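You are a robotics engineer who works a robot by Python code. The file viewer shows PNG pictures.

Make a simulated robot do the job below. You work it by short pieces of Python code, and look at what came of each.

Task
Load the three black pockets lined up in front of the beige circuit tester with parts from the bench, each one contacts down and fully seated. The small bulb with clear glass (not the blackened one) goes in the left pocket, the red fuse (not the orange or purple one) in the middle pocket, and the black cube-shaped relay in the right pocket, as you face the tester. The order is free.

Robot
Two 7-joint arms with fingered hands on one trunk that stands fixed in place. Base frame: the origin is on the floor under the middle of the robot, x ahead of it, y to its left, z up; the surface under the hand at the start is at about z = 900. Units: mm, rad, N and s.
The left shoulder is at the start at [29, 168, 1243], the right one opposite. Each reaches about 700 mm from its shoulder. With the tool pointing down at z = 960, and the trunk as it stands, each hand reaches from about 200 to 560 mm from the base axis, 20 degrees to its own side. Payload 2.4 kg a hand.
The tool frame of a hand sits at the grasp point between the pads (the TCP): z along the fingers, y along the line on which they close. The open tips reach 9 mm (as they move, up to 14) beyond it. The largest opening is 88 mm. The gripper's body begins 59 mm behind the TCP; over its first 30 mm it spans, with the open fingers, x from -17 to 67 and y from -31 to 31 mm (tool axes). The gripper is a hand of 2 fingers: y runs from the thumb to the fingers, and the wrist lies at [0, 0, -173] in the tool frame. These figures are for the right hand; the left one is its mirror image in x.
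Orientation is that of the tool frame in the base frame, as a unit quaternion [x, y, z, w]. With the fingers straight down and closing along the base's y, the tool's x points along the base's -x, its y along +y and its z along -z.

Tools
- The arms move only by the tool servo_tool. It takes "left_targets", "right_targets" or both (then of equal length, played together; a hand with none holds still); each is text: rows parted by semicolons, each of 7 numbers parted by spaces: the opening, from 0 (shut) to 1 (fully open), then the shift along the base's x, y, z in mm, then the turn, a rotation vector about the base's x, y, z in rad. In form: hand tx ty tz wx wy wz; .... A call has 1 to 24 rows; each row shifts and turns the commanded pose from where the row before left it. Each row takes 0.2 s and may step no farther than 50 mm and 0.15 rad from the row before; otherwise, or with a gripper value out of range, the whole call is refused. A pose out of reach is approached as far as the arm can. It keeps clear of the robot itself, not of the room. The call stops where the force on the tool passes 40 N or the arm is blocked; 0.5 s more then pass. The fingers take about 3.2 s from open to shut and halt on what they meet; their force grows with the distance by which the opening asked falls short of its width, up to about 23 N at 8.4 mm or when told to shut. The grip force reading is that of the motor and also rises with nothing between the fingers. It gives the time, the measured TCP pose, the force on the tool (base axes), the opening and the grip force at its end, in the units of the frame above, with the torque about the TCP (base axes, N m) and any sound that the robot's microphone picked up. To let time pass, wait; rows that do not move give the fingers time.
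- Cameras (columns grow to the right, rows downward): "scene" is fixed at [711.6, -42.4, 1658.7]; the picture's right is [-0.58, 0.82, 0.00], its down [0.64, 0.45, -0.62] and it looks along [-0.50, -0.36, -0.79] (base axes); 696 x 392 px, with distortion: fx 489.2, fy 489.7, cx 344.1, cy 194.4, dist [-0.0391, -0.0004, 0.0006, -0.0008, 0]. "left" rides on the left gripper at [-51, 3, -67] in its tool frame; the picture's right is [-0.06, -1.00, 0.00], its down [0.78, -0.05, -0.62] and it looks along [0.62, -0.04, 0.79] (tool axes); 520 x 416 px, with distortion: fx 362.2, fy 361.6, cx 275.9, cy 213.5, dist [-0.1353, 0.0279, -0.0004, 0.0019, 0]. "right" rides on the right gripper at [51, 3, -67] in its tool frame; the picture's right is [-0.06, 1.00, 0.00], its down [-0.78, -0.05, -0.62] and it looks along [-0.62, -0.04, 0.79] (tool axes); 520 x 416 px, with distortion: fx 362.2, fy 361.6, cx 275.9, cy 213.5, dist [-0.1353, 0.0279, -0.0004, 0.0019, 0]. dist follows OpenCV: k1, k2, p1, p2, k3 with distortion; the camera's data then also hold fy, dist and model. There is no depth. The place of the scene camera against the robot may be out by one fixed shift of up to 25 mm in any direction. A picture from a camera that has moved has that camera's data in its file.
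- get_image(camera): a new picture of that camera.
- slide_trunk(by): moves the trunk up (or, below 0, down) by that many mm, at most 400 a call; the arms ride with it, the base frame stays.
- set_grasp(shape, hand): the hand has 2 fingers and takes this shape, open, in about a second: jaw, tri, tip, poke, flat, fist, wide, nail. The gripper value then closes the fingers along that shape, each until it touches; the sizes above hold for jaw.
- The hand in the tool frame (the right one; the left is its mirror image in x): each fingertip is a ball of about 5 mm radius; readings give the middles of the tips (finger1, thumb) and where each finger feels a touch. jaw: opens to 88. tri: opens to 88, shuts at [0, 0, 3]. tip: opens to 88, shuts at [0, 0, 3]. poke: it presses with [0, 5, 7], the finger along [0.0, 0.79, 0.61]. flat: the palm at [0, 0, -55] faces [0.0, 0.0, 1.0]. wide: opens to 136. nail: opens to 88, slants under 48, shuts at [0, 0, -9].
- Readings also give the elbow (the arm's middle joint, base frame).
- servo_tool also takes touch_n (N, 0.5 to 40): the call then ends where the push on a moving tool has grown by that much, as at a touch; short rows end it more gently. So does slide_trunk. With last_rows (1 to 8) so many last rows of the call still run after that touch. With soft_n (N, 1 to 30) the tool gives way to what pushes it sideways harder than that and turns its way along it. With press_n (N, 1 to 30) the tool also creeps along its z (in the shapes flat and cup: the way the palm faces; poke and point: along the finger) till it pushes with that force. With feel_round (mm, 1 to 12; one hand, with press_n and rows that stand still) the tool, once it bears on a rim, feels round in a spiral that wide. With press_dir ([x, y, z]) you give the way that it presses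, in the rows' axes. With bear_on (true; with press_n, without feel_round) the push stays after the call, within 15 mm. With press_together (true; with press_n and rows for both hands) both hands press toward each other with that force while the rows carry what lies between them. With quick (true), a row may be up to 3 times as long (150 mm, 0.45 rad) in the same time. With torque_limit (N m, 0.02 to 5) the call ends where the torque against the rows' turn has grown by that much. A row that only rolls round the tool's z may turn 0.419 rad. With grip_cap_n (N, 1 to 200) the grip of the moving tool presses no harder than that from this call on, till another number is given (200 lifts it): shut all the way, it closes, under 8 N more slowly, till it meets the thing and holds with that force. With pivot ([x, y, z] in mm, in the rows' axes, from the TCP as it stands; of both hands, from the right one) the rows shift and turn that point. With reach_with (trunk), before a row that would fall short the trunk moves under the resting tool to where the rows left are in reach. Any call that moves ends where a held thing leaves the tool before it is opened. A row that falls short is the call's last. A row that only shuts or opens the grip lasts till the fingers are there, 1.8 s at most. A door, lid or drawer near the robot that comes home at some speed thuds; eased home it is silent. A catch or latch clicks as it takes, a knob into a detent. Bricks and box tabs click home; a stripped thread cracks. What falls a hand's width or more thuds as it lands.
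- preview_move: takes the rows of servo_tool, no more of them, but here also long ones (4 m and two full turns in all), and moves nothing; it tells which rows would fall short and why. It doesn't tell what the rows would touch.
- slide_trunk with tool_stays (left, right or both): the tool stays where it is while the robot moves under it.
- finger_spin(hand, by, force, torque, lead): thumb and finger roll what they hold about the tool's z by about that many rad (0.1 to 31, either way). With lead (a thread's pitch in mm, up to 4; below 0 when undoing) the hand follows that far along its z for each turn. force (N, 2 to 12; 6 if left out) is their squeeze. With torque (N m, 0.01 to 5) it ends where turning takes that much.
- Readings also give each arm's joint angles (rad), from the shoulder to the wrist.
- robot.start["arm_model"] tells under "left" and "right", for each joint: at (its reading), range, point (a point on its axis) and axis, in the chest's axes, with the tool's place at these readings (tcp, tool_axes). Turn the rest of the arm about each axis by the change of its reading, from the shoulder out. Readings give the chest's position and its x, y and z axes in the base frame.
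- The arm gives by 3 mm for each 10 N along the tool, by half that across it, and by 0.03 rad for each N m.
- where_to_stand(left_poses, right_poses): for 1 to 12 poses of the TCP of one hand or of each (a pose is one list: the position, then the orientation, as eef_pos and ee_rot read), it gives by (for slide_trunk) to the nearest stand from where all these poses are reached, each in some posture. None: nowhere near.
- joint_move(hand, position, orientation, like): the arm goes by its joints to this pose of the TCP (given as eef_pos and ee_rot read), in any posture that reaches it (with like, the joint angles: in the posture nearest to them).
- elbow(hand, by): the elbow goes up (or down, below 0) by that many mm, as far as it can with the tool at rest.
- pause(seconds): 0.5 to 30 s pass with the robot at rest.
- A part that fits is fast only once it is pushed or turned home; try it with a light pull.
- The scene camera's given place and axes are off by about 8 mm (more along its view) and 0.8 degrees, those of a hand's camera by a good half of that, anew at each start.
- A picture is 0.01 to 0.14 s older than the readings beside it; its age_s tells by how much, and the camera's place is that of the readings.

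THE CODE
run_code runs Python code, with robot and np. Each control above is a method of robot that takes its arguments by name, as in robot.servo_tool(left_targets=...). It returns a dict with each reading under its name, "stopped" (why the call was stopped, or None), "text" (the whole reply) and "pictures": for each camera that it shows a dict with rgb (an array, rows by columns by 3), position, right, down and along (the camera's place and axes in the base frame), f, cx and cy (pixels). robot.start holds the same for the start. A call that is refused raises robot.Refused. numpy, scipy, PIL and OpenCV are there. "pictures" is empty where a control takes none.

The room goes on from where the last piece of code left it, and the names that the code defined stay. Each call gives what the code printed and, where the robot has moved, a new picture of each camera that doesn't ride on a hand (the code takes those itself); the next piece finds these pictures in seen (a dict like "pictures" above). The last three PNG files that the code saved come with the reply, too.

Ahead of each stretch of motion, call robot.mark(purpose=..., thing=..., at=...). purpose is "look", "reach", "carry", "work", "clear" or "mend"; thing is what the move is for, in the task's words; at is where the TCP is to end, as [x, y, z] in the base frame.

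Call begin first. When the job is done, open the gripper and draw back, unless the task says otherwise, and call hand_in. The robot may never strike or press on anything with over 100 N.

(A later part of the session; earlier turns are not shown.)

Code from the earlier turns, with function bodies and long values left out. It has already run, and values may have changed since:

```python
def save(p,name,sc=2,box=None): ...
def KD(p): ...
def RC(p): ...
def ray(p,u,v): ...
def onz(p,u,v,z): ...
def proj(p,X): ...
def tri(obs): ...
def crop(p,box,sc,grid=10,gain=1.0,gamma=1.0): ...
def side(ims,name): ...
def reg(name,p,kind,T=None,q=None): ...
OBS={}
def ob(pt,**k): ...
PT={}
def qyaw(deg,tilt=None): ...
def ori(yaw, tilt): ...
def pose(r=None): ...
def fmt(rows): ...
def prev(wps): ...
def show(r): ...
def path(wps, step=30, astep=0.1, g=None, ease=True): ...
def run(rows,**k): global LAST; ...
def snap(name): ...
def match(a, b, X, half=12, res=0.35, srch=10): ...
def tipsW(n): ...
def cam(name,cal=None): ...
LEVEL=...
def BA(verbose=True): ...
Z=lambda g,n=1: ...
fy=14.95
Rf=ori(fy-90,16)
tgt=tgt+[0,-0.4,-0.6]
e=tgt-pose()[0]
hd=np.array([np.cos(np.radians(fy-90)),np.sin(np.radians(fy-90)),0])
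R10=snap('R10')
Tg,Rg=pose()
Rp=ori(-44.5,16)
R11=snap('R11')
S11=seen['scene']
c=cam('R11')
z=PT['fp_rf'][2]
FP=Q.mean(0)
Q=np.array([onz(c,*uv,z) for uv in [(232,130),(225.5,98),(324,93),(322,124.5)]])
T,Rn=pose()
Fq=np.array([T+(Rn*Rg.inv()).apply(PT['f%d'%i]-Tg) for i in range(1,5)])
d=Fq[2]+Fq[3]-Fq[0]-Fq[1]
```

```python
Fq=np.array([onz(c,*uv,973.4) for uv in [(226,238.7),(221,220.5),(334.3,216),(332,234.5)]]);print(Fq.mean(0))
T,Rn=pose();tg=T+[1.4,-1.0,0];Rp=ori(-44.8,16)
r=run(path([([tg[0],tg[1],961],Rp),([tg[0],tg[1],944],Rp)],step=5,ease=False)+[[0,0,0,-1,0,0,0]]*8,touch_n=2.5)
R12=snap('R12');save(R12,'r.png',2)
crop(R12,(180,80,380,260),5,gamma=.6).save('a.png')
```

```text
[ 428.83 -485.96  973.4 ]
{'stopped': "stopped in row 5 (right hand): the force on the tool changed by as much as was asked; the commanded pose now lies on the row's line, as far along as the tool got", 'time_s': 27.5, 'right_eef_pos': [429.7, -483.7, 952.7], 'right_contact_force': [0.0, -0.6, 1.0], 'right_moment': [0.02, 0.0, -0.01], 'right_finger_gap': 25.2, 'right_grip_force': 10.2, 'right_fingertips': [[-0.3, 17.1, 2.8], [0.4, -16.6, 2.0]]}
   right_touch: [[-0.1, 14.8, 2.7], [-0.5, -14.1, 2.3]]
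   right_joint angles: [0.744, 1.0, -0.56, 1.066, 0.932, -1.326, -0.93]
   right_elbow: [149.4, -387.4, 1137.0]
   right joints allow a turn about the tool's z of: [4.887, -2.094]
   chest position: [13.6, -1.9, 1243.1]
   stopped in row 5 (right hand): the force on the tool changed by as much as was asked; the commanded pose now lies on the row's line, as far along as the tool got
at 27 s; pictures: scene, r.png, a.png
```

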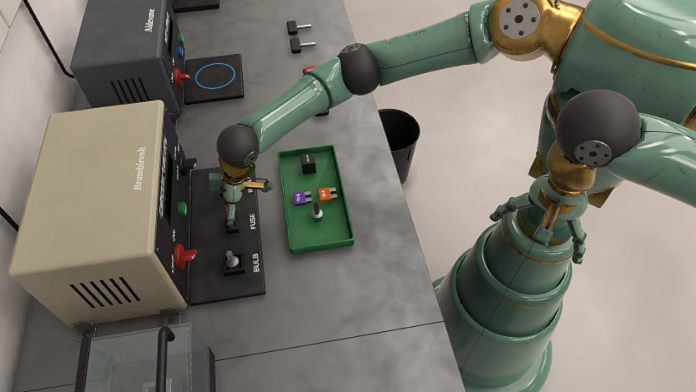

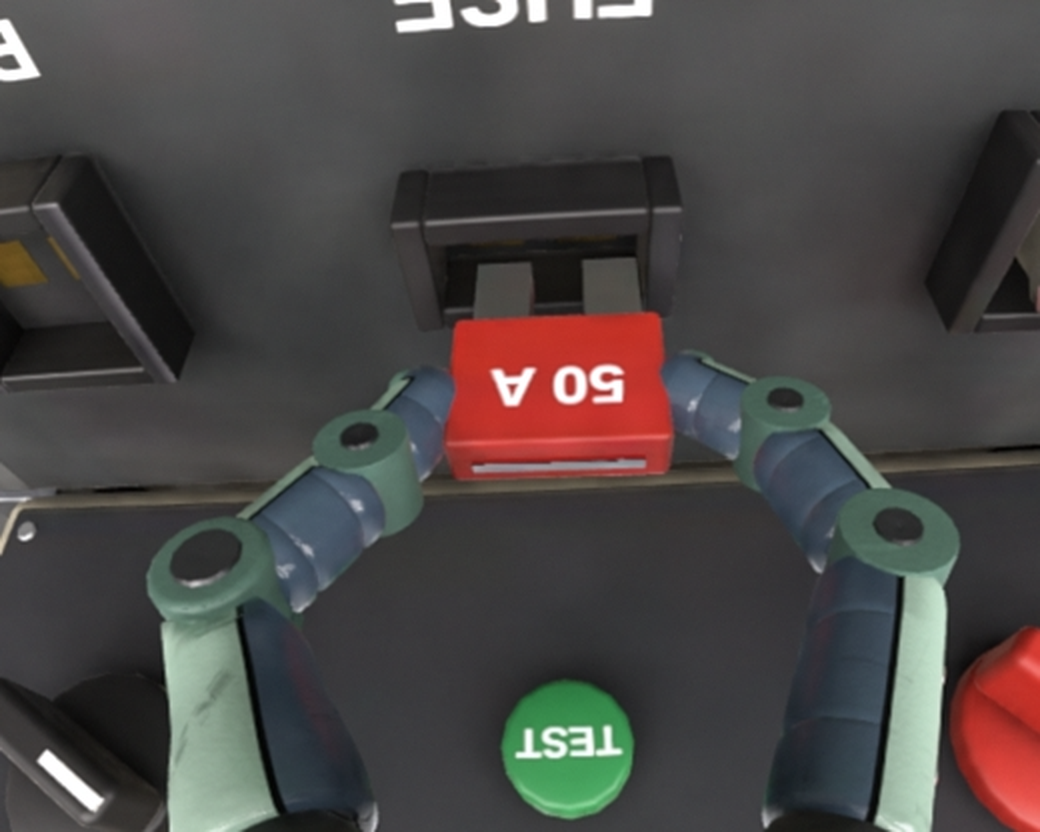

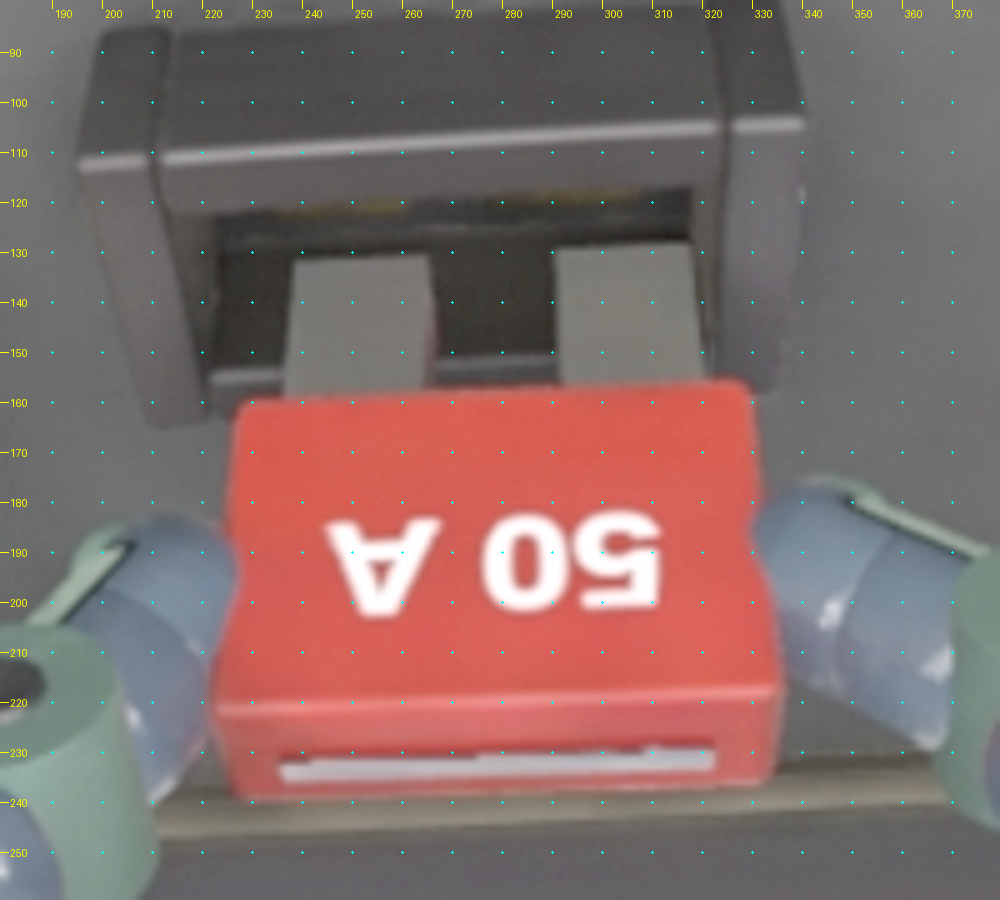

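```python
ROW=np.array([np.cos(np.radians(45.2)),np.sin(np.radians(45.2)),0]);HD=np.array([ROW[1],-ROW[0],0])
d=-2.6*ROW-0.6*HD
r=run([[0,*(d*.3+[0,0,1.0]),0,0,0],[0,*(d*.7),0,0,0]]+Z(0))
R13=snap('R13');crop(R13,(180,80,380,260),5,gamma=.6).save('a.png')
```

```text
{'stopped': None, 'time_s': 28.4, 'right_eef_pos': [426.6, -485.5, 953.4], 'right_contact_force': [0.6, 0.3, 0.1], 'right_moment': [0.02, 0.02, 0.01], 'right_finger_gap': 25.4, 'right_grip_force': 9.9, 'right_fingertips': [[0.2, 17.9, 2.2], [0.4, -16.6, 2.0]]}
   right_touch: [[0.2, 15.6, 2.9], [0.1, -13.6, 2.2]]
   right_joint angles: [0.733, 1.012, -0.557, 1.08, 0.939, -1.326, -0.927]
   right_elbow: [144.9, -389.4, 1138.5]
   right joints allow a turn about the tool's z of: [4.887, -2.094]
   chest position: [13.8, -2.1, 1243.1]
at 28 s; pictures: scene, a.png
```

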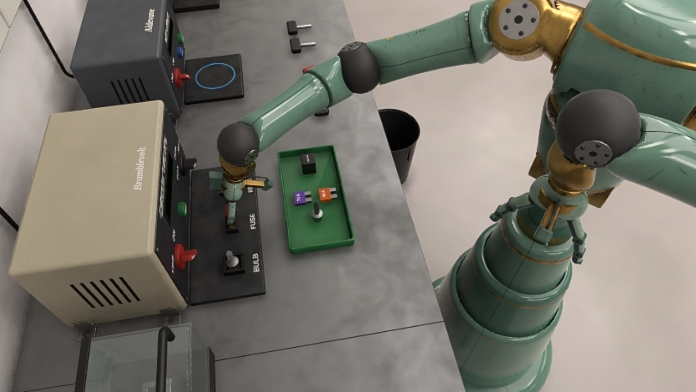

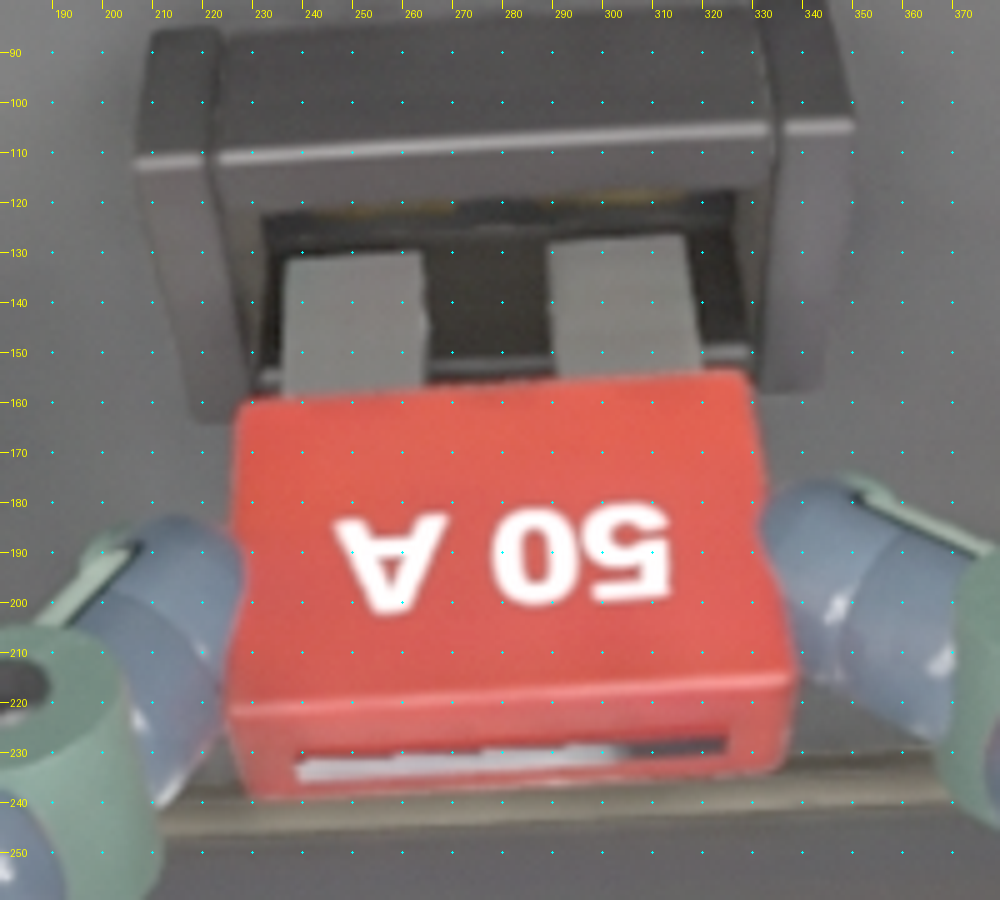

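```python
r=run([[0,0,0,-2.5,0,0,0]]*4+[[0,0,0,-1,0,0,0]]*8,touch_n=2.5)
R14=snap('R14');crop(R14,(180,80,380,260),5,gamma=.6).save('a.png')
```

```text
{'stopped': "stopped in row 11 (right hand): the force on the tool changed by as much as was asked; the commanded pose now lies on the row's line, as far along as the tool got", 'time_s': 31.0, 'right_eef_pos': [427.4, -487.0, 939.5], 'right_contact_force': [0.4, -0.4, 2.3], 'right_moment': [-0.01, -0.01, 0.02], 'right_finger_gap': 26.1, 'right_grip_force': 10.8, 'right_fingertips': [[-0.2, 17.1, 2.5], [0.4, -16.6, 2.0]]}
   right_touch: [[0.0, 15.3, 2.1], [0.5, -14.3, 2.0]]
   right_joint angles: [0.721, 0.99, -0.562, 1.042, 0.929, -1.288, -0.939]
   right_elbow: [148.4, -386.5, 1132.9]
   right joints allow a turn about the tool's z of: [4.887, -2.094]
   chest position: [13.6, -1.9, 1243.1]
   stopped in row 11 (right hand): the force on the tool changed by as much as was asked; the commanded pose now lies on the row's line, as far along as the tool got
at 31 s; pictures: scene, a.png
```

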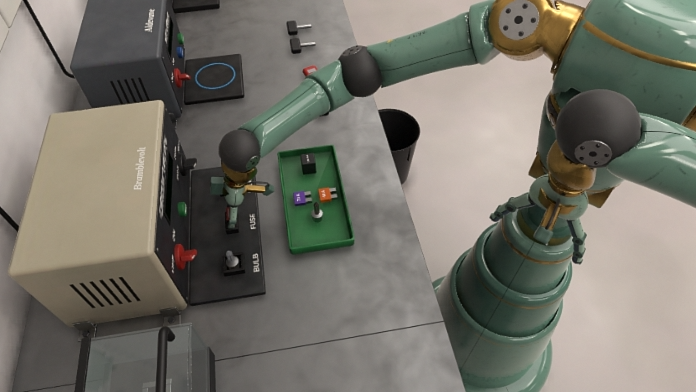

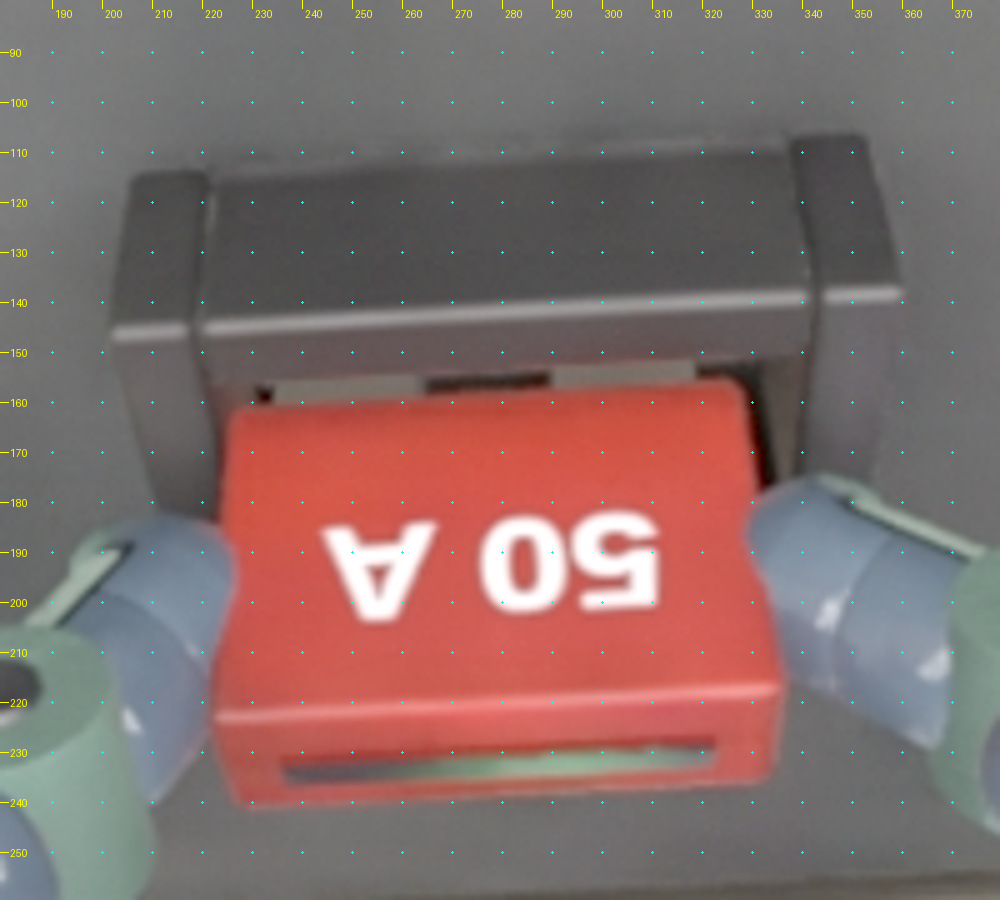

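```python
robot.mark(purpose='work',thing='red fuse',at=[427.4,-487,939])
r=run(Z(0,3),press_n=4.5,press_dir=[0,0,-1])
T,_=pose();assert abs(T[2]-939.5)<2
robot.mark(purpose='clear',thing='red fuse',at=[420,-481,972])
r=run(Z(.45)+path([(T+[0,0,14],None),([420,-481,972],None)],step=14,g=.45))
R15=snap('R15');save(R15,'r.png',2)
s=cam('S11');crop(seen['scene'],(290,143,328,183),20,gamma=.6).save('a.png')
for z in [930,935,940,945]:
    Q=np.array([onz(s,*uv,z) for uv in [(300.5,154),(313.5,153),(315,162),(301.5,163.5)]]);print(Q.mean(0))
```

```text
{'stopped': None, 'time_s': 31.8, 'right_eef_pos': [427.1, -486.4, 939.5], 'right_contact_force': [0.3, -0.9, 3.7], 'right_moment': [-0.02, 0.02, 0.02], 'right_finger_gap': 26.0, 'right_grip_force': 10.4, 'right_fingertips': [[-0.2, 17.1, 2.5], [0.4, -16.6, 2.0]]}
   right_mean force: [0.02, -0.36, 2.86]
   right_touch: [[-0.2, 15.1, 3.3], [0.1, -13.6, 2.9]]
   right_joint angles: [0.717, 0.99, -0.56, 1.045, 0.929, -1.286, -0.935]
   right_elbow: [148.3, -388.4, 1131.9]
   right joints allow a turn about the tool's z of: [4.887, -2.094]
   chest position: [13.4, -1.8, 1243.1]
{'stopped': None, 'time_s': 33.9, 'right_eef_pos': [420.9, -480.5, 971.2], 'right_contact_force': [0.1, 0.1, -0.4], 'right_moment': [-0.03, 0.04, -0.01], 'right_finger_gap': 39.8, 'right_grip_force': 0.1, 'right_fingertips': [[-0.4, 25.0, 3.6], [0.1, -25.0, 3.4]]}
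   right_joint angles: [0.696, 1.066, -0.534, 1.194, 0.963, -1.372, -0.874]
   right_elbow: [135.6, -398.4, 1146.0]
   right joints allow a turn about the tool's z of: [5.061, -2.094]
   chest position: [13.7, -2.2, 1243.1]
[ 229.77 -458.26  930.  ]
[ 233.03 -455.31  935.  ]
[ 236.29 -452.37  940.  ]
[ 239.55 -449.42  945.  ]
at 34 s; pictures: scene, r.png, a.png
```

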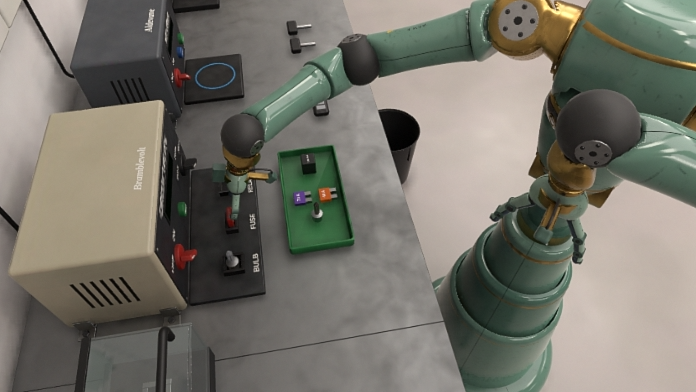

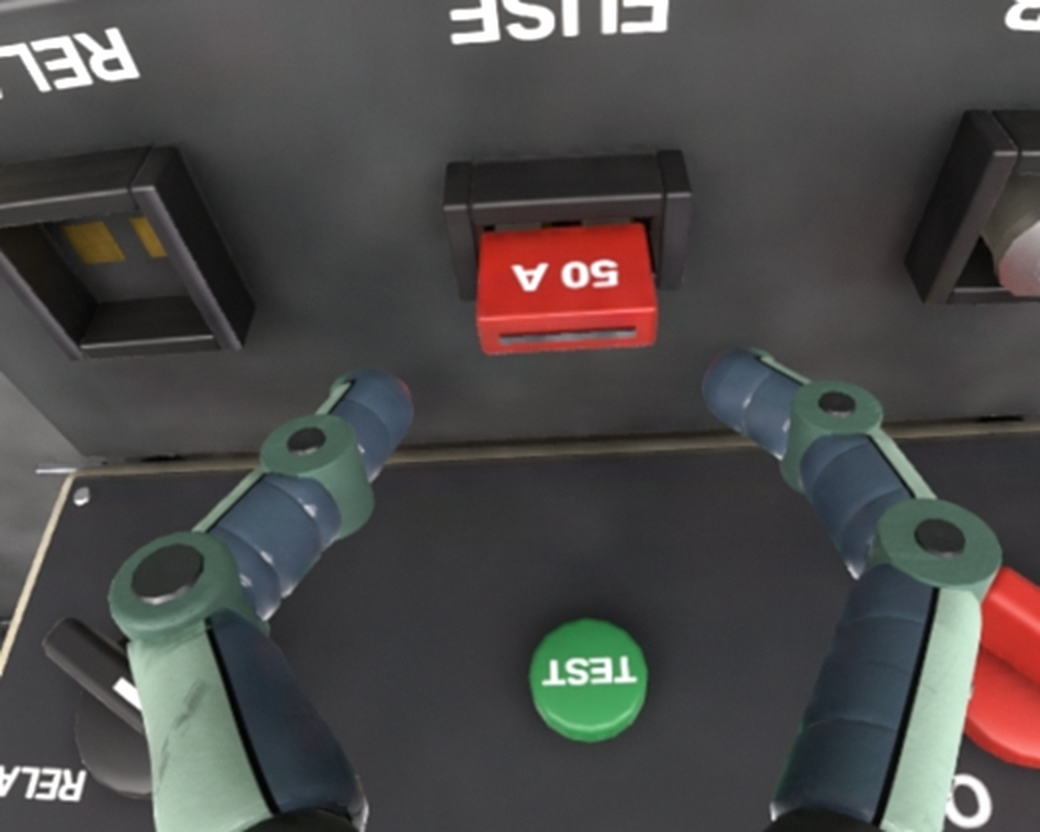

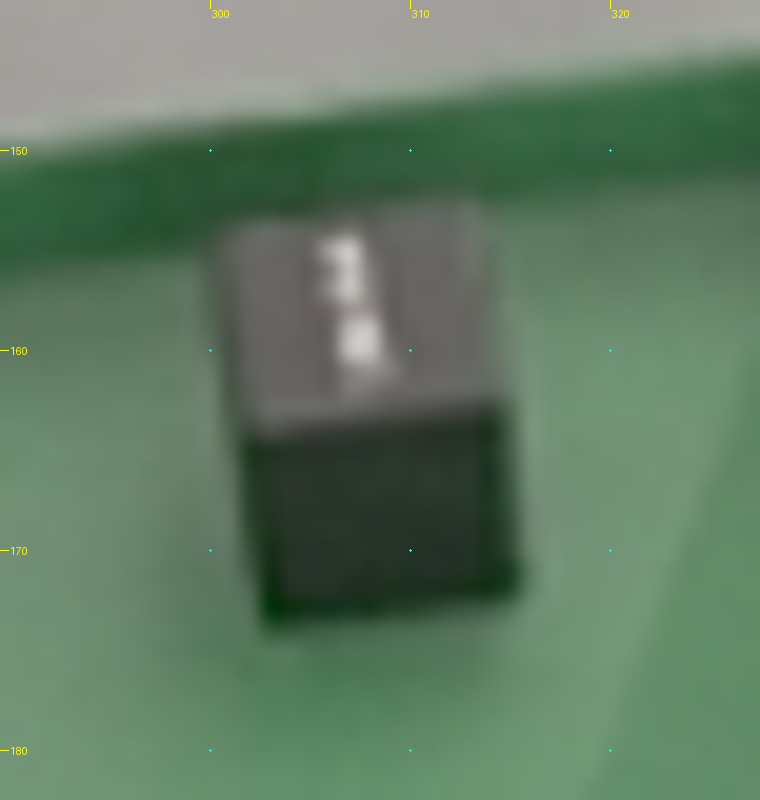

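```python
robot.mark(purpose='reach',thing='black cube-shaped relay',at=[236,-452,934])
Rr=ori(-44.8,16)
r=run(path([([390,-476,990],Rr),([245,-445,992],Rr),([226,-442,978],Rr)],step=25,g=.56)+Z(.56))
R16=snap('R16');save(R16,'r.png',2);crop(R16,(200,50,360,200),6,gamma=.6).save('a.png')
```

```text
{'stopped': None, 'time_s': 36.2, 'right_eef_pos': [223.7, -441.9, 976.6], 'right_contact_force': [-0.9, -0.5, 1.0], 'right_moment': [0.01, 0.0, 0.0], 'right_finger_gap': 48.7, 'right_grip_force': 0.1, 'right_fingertips': [[0.3, 29.9, 2.5], [-0.3, -30.2, 3.3]]}
   right_joint angles: [0.178, 2.018, -0.976, 2.126, 1.126, -0.579, -0.12]
   right_elbow: [30.7, -419.5, 1342.7]
   right joints allow a turn about the tool's z of: [3.316, -5.411]
   chest position: [12.6, -3.0, 1244.5]
at 36 s; pictures: scene, r.png, a.png
```

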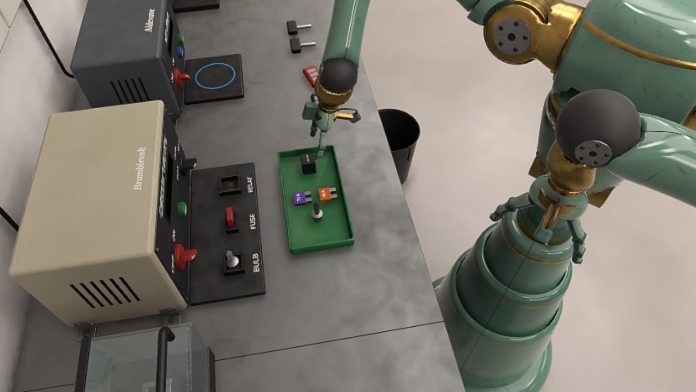

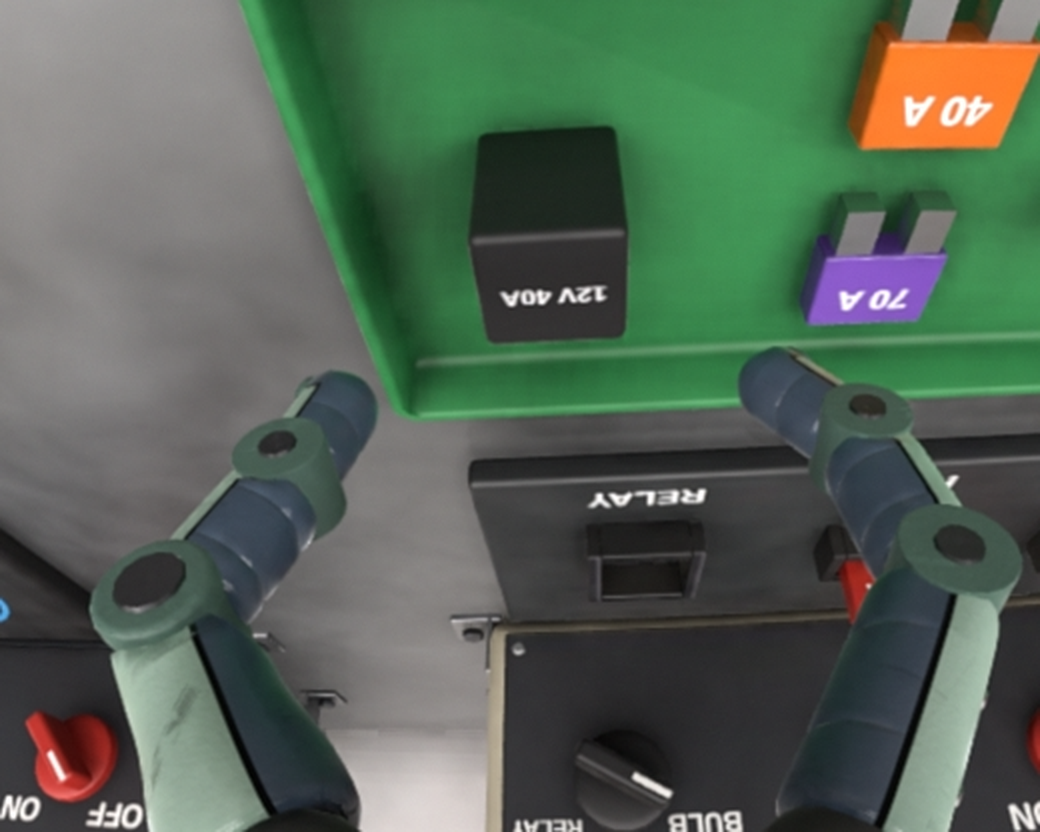

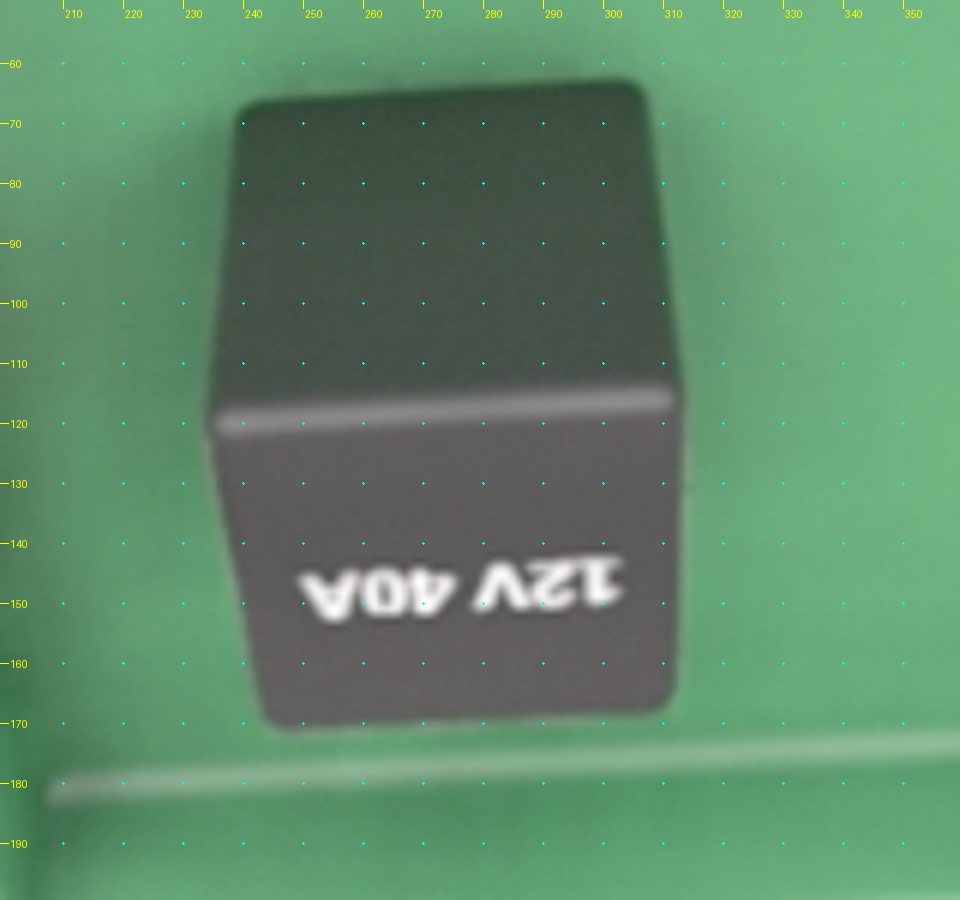

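```python
ob('r_rf',R16=(233.5,120),S0=(313.3,152.2));ob('r_lf',R16=(313.8,115.5),S0=(315,162.3));ob('r_lb',R16=(312,168.5),S0=(301.5,164));ob('r_rb',R16=(243.3,171.5),S0=(299.8,153.7))
ob('r_lf0',R16=(306.7,62),S0=(315.7,172.5));LEVEL.append(['r_rf','r_lf','r_lb','r_rb'])
ob('rp_lf',R11=(58,79));ob('rp_lb',R11=(107.5,166.5));ob('rp_rb',R11=(19,173),S0=(218.5,175.5));LEVEL[0].append('rp_rb')
side([crop(R16,(280,250,365,310),8,gamma=.5),crop(R15,(0,65,135,190),5,gamma=.5)],'a.png')
for n in ['rp_rf','rp_lf','rp_lb']: print(n,proj(cam('R16'),PT[n]),proj(cam('R15'),PT[n]))
```

```text
rp_rf [[293.48 278.84]] [[-24.16 108.31]]
rp_lf [[352.21 275.81]] [[74.9  94.04]]
rp_lb [[345.51 298.49]] [[119.42 175.39]]
at 36 s; pictures: a.png
```

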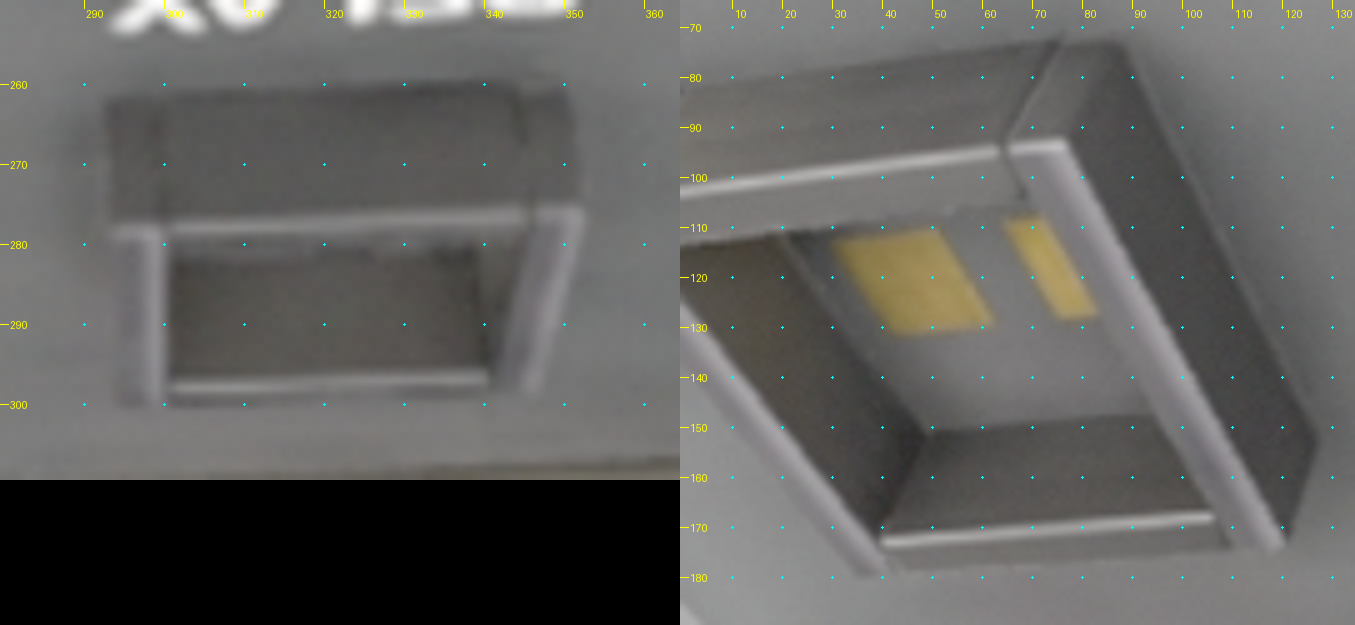

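```python
ob('rp_rf',R16=(293,278.5));ob('rp_lf',R16=(352.7,275.7),R15=(77,93));ob('rp_lb',R16=(347,298.7),R15=(120.7,174.7));ob('rp_rb',R16=(294,300.5),R15=(35,180.3))
BA(('r_','rp'))
c=cam('R16');z=np.mean([PT[n][2] for n in LEVEL[-1]])
Q=np.array([onz(c,*OBS[n]['R16'],z) for n in ['r_rb','r_rf','r_lf','r_lb']]);d=Q[2]+Q[3]-Q[0]-Q[1];e=Q[0]+Q[3]-Q[1]-Q[2];print(Q.mean(0),np.degrees(np.arctan2(d[1],d[0])),np.degrees(np.arctan2(e[1],e[0])),np.linalg.norm(d)/2,np.linalg.norm(e)/2)
RC_=Q.mean(0);RP=np.mean([PT[n] for n in ['rp_rb','rp_rf','rp_lf','rp_lb']],0);print(RP)
```

```text
rms 0.5922951206923374
scene [ 17.08   1.53 -28.93] [-1.49 -0.33  0.65] right [  0.43  -0.28 -12.4 ] [-0.28 -0.06  0.12] [-0.47  0.36]
{'R0': array([ 0.13,  0.21,  0.05, -0.28,  0.02, -0.01]), 'R1': array([-0.17, -0.12, -0.12,  0.1 ,  0.01,  0.03]), 'R2': array([ 0.27, -0.01,  0.18,  0.02,  0.02,  0.04]), 'R4': array([ 0.02,  0.27, -0.03, -0.09,  0.04, -0.  ]), 'R8': array([-0.14, -0.3 ,  0.18,  0.09, -0.04, -0.06]), 'R9': array([ 0.01,  0.15, -0.12, -0.02,  0.  ,  0.03]), 'R11': array([ 0.05, -0.45, -0.19,  0.12,  0.03,  0.  ]), 'R15': array([-0.12,  0.15,  0.01, -0.03, -0.06, -0.01]), 'R16': array([-0.02,  0.03,  0.03, -0.  , -0.02,  0.  ])}
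rp_rf [ 336.99 -550.46  924.63] [0.1, 0.4, 0.5]
rp_lf [ 366.05 -520.58  924.66] [0.8, 0.4, 0.6, 0.1, 0.5]
rp_lb [ 395.3  -550.17  925.01] [0.4, 0.3, 0.2, 0.6, 0.1]
r_rf [ 215.62 -454.55  936.44] [0.1, 0.2]
r_lf [ 235.14 -435.12  936.41] [0.0, 0.1]
r_lb [ 254.06 -454.22  936.41] [0.0, 0.2]
r_rb [ 234.44 -473.51  936.39] [0.1, 0.4]
r_lf0 [ 234.94 -435.2   903.21] [0.1, 0.3]
rp_rb [ 365.71 -579.61  924.77] [0.3, 0.7, 0.1, 0.4]
[('S0', array([ 0.4, -1.3])), ('S0', array([ 0.5, -0.2])), ('S0', array([-0.1,  1.3])), ('S0', array([0.6, 0.9])), ('R0', array([-0.1, -3.7])), ('R0', array([ 8.1, -0. ])), ('R1', array([4.1, 1.6])), ('R1', array([-1.8, -0.1])), ('S1', array([ 0.6, -0.6])), ('S1', array([ 1.1, -0.5])), ('R2', array([-2. , -1.4])), ('R2', array([1. , 1.2])), ('S2', array([-0.2,  0.6])), ('S2', array([-0. ,  0.3]))]
[ 234.81 -454.34  936.41] 44.67405244880891 -45.183180041081535 27.52771252130596 26.729917735705
[ 366.01 -550.21  924.77]
at 36 s; pictures: none, as the robot has not moved
```

```python
Rr=ori(-45.2,16);tgt=np.array([234.8,-454.3,928.7])-3*Rr.as_matrix()[:,2];print(tgt)
r=run(path([(tgt+[-.7,.7,17],Rr),(tgt,Rr)],step=13,g=.48)+Z(.48))
e=tgt-pose()[0];print(e@ROW,e@HD,e[2])
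if abs(e@ROW)<2 and abs(e@HD)<3.5 and abs(e[2])<2:
    r=run(Z(0,2),grip_cap_n=12)
R17=snap('R17');save(R17,'r.png',2)
```

```text
[ 234.22 -453.71  931.58]
{'stopped': None, 'time_s': 37.5, 'right_eef_pos': [237.0, -452.7, 929.9], 'right_contact_force': [-0.7, -0.1, -0.5], 'right_moment': [-0.01, 0.0, 0.03], 'right_finger_gap': 41.9, 'right_grip_force': 0.1, 'right_fingertips': [[0.3, 26.0, 3.5], [0.4, -26.5, 3.9]]}
   right_joint angles: [0.129, 1.833, -0.951, 1.965, 1.059, -0.597, -0.14]
   right_elbow: [42.1, -434.6, 1293.9]
   right joints allow a turn about the tool's z of: [3.142, -5.585]
   chest position: [12.8, -3.1, 1244.5]
-2.6797355519919708 -1.2605328006257768 1.6837850878150675
at 37 s; pictures: scene, r.png
```

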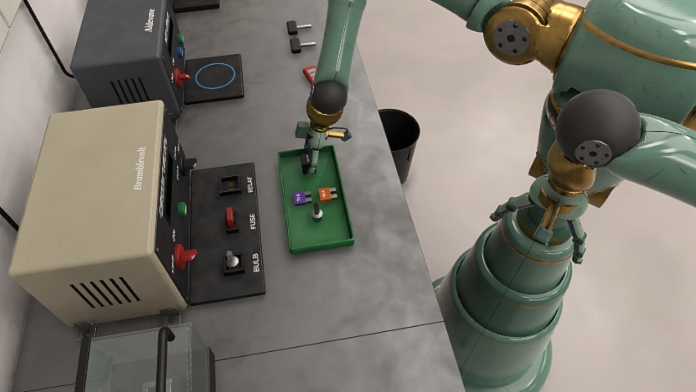

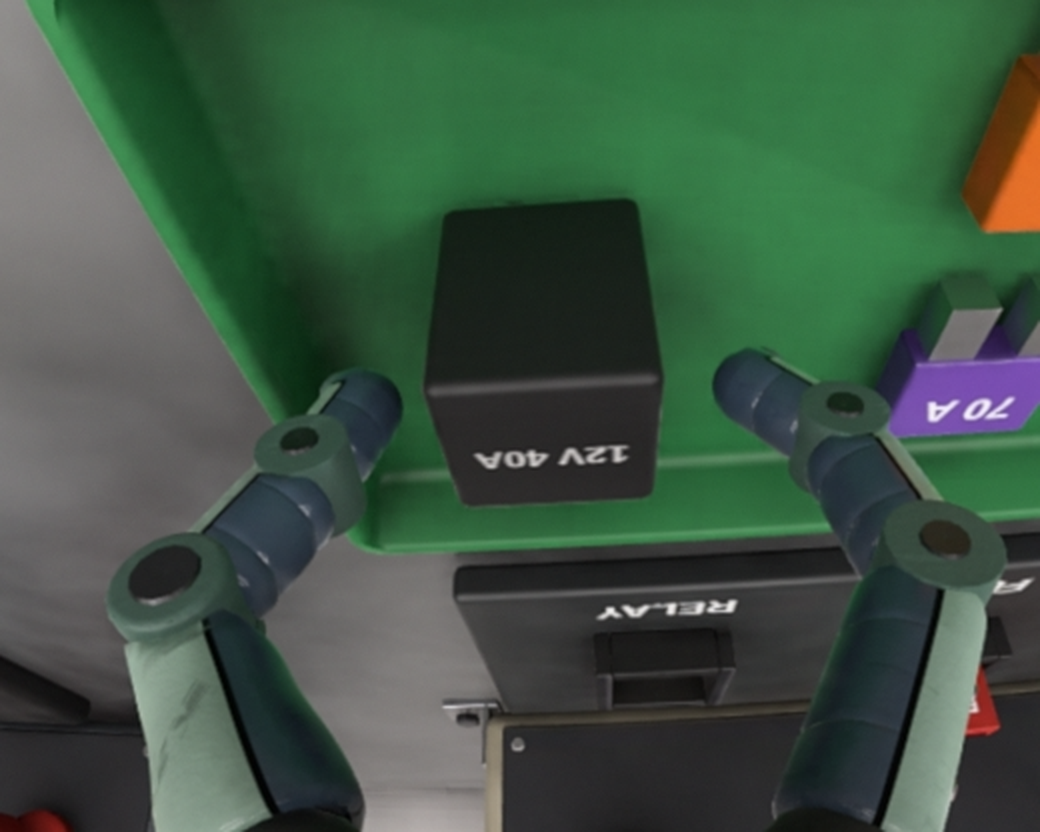

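```python
d=-1.6*ROW-0.8*HD+[0,0,1.0]
r=run([[0,*d,0,0,0]]+Z(0,7),grip_cap_n=12)
R18=snap('R18');save(R18,'b.png',2)
if r['right_grip_force']>8 and 22<r['right_finger_gap']<29:
    Tg,Rg=pose();off=Tg-RC_;print(off)
    Rp=ori(-44.7,16);tg=RP+off;
    robot.mark(purpose='carry',thing='black cube-shaped relay',at=[float(tg[0]),float(tg[1]),938])
    r=run(path([(Tg+[0,0,28],None),([255,-469,976],Rp),([tg[0]-8,tg[1]+6,976],Rp),([tg[0],tg[1],962],Rp)],step=18)+Z(0))
    R19=snap('R19');save(R19,'r.png',2);crop(R19,(170,40,380,270),5,gamma=.55).save('a.png')
    for n in ['rp_rf','rp_lf']: print(n,proj(cam('R19'),PT[n]))
```

```text
{'stopped': None, 'time_s': 39.1, 'right_eef_pos': [233.9, -453.4, 931.9], 'right_contact_force': [-0.3, 0.7, 0.3], 'right_moment': [-0.02, 0.04, 0.03], 'right_finger_gap': 23.5, 'right_grip_force': 12.1, 'right_fingertips': [[0.0, 17.3, 3.4], [-0.1, -16.0, 2.7]]}
   right_mean force: [-0.02, 0.31, -0.09]
   right_touch: [[-0.2, 14.8, 3.0], [-0.2, -13.4, 3.5]]
   right_joint angles: [0.129, 1.841, -0.956, 1.969, 1.059, -0.59, -0.136]
   right_elbow: [42.2, -435.1, 1296.7]
   right joints allow a turn about the tool's z of: [3.316, -5.585]
   chest position: [12.8, -3.1, 1244.5]
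[-0.91  0.94 -4.51]
{'stopped': None, 'time_s': 42.3, 'right_eef_pos': [365.5, -549.9, 962.1], 'right_contact_force': [0.1, 0.3, -0.3], 'right_moment': [0.0, -0.01, -0.03], 'right_finger_gap': 23.5, 'right_grip_force': 11.6, 'right_fingertips': [[0.0, 17.3, 3.4], [-0.1, -16.0, 2.7]]}
   right_touch: [[-0.4, 14.1, 4.0], [0.2, -14.4, 2.7]]
   right_joint angles: [0.503, 1.22, -0.442, 1.108, 1.129, -1.227, -1.056]
   right_elbow: [96.8, -417.6, 1162.4]
   right joints allow a turn about the tool's z of: [5.236, -1.92]
   chest position: [13.2, -1.3, 1244.5]
rp_rf [[200.87  63.56]]
rp_lf [[346.54  53.3 ]]
at 42 s; pictures: scene, b.png, r.png, a.png
```

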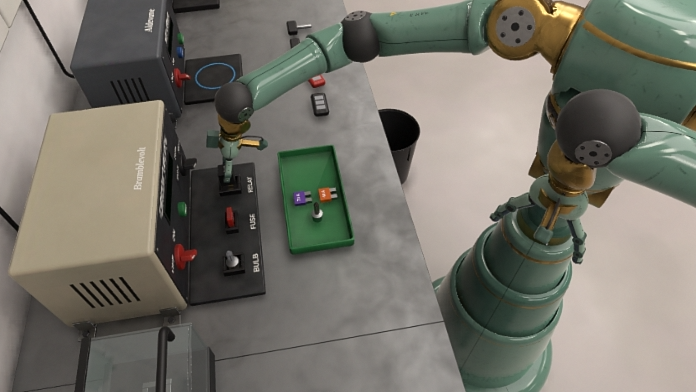

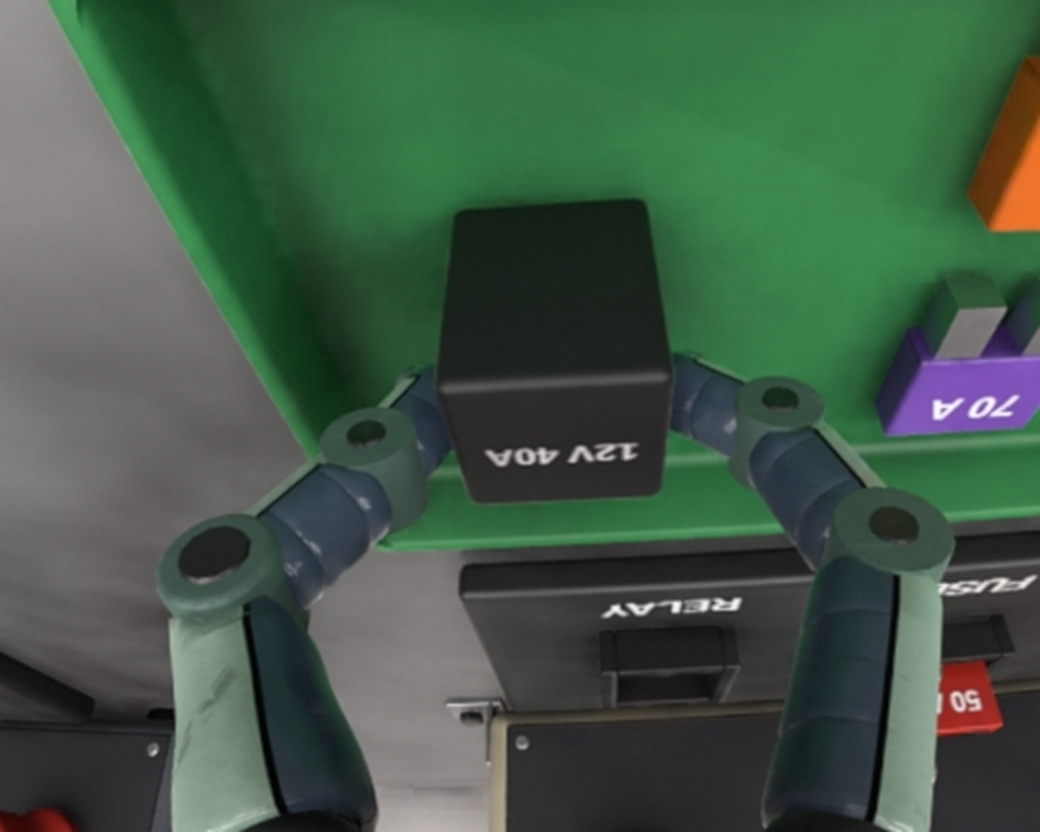

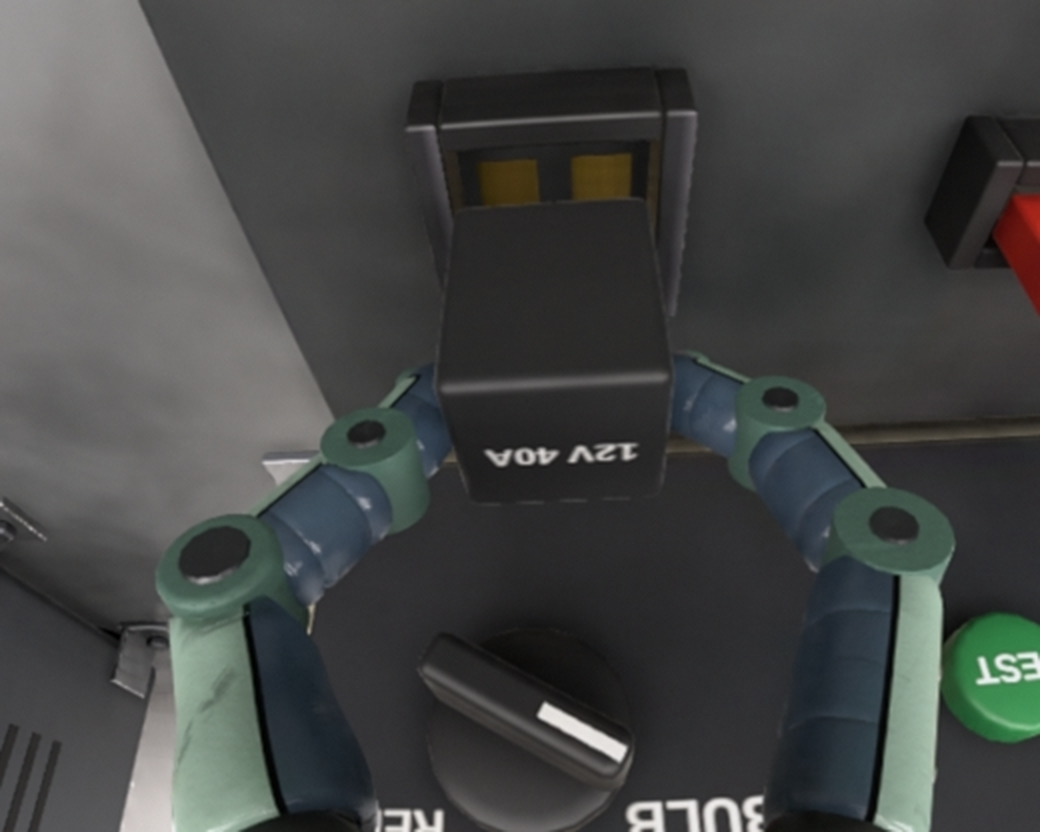

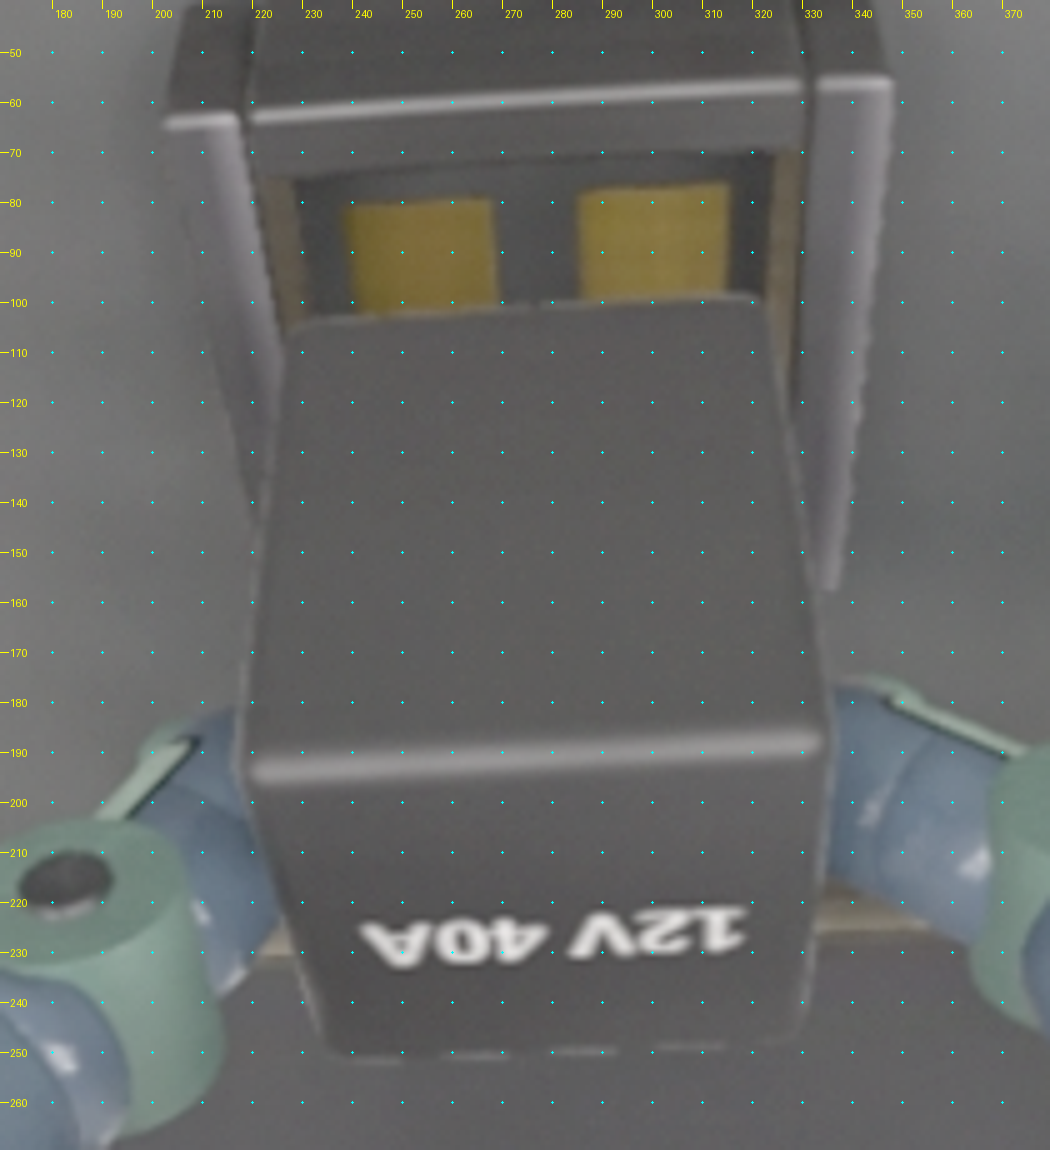

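```python
c=cam('R19');T,Rn=pose()
Q=np.array([onz(c,*uv,RP[2]) for uv in [(202,64.3),(348.7,56),(338,157.5)]]);pc=(Q[0]+Q[2])/2;print(pc,np.linalg.norm(Q[0]-Q[1]),np.degrees(np.arctan2(*(Q[1]-Q[0])[1::-1])))
Q=np.array([onz(c,*uv,T[2]+4.5) for uv in [(235,252.5),(217.3,194.3),(336.5,187.5),(330,248)]]);rc=Q.mean(0);print(rc,np.linalg.norm(Q[2]-Q[1]),np.degrees(np.arctan2(*(Q[2]-Q[1])[1::-1])))
e=pc-rc;e[2]=0;print(e@ROW,e@HD)
assert np.linalg.norm(e)<2.5
r=run([[0,e[0]*.7,e[1]*.7,-3,0,0,0]]+[[0,0,0,-3,0,0,0]]*6+[[0,0,0,-1,0,0,0]]*8,touch_n=2.5)
R20=snap('R20');save(R20,'r.png',2);crop(R20,(170,40,380,270),5,gamma=.55).save('a.png')
```

```text
[ 367.01 -550.16  924.77] 42.03514933064448 44.9235012346913
[ 367.26 -551.32  966.6 ] 27.471500680870427 45.97216739006262
0.64310123231539 -0.9890212575147612
{'stopped': "stopped in row 12 (right hand): the force on the tool changed by as much as was asked; the commanded pose now lies on the row's line, as far along as the tool got", 'time_s': 45.2, 'right_eef_pos': [363.9, -548.7, 940.4], 'right_contact_force': [-1.0, -0.3, 1.8], 'right_moment': [-0.01, 0.01, 0.01], 'right_finger_gap': 23.5, 'right_grip_force': 11.5, 'right_fingertips': [[0.0, 17.3, 3.4], [-0.1, -16.0, 2.7]]}
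   right_touch: [[-0.2, 13.4, 2.9], [0.2, -14.0, 2.6]]
   right_joint angles: [0.485, 1.183, -0.452, 1.07, 1.114, -1.178, -1.065]
   right_elbow: [101.9, -412.3, 1151.7]
   right joints allow a turn about the tool's z of: [5.236, -1.92]
   chest position: [13.0, -1.1, 1244.5]
   stopped in row 12 (right hand): the force on the tool changed by as much as was asked; the commanded pose now lies on the row's line, as far along as the tool got
at 45 s; pictures: scene, r.png, a.png
```

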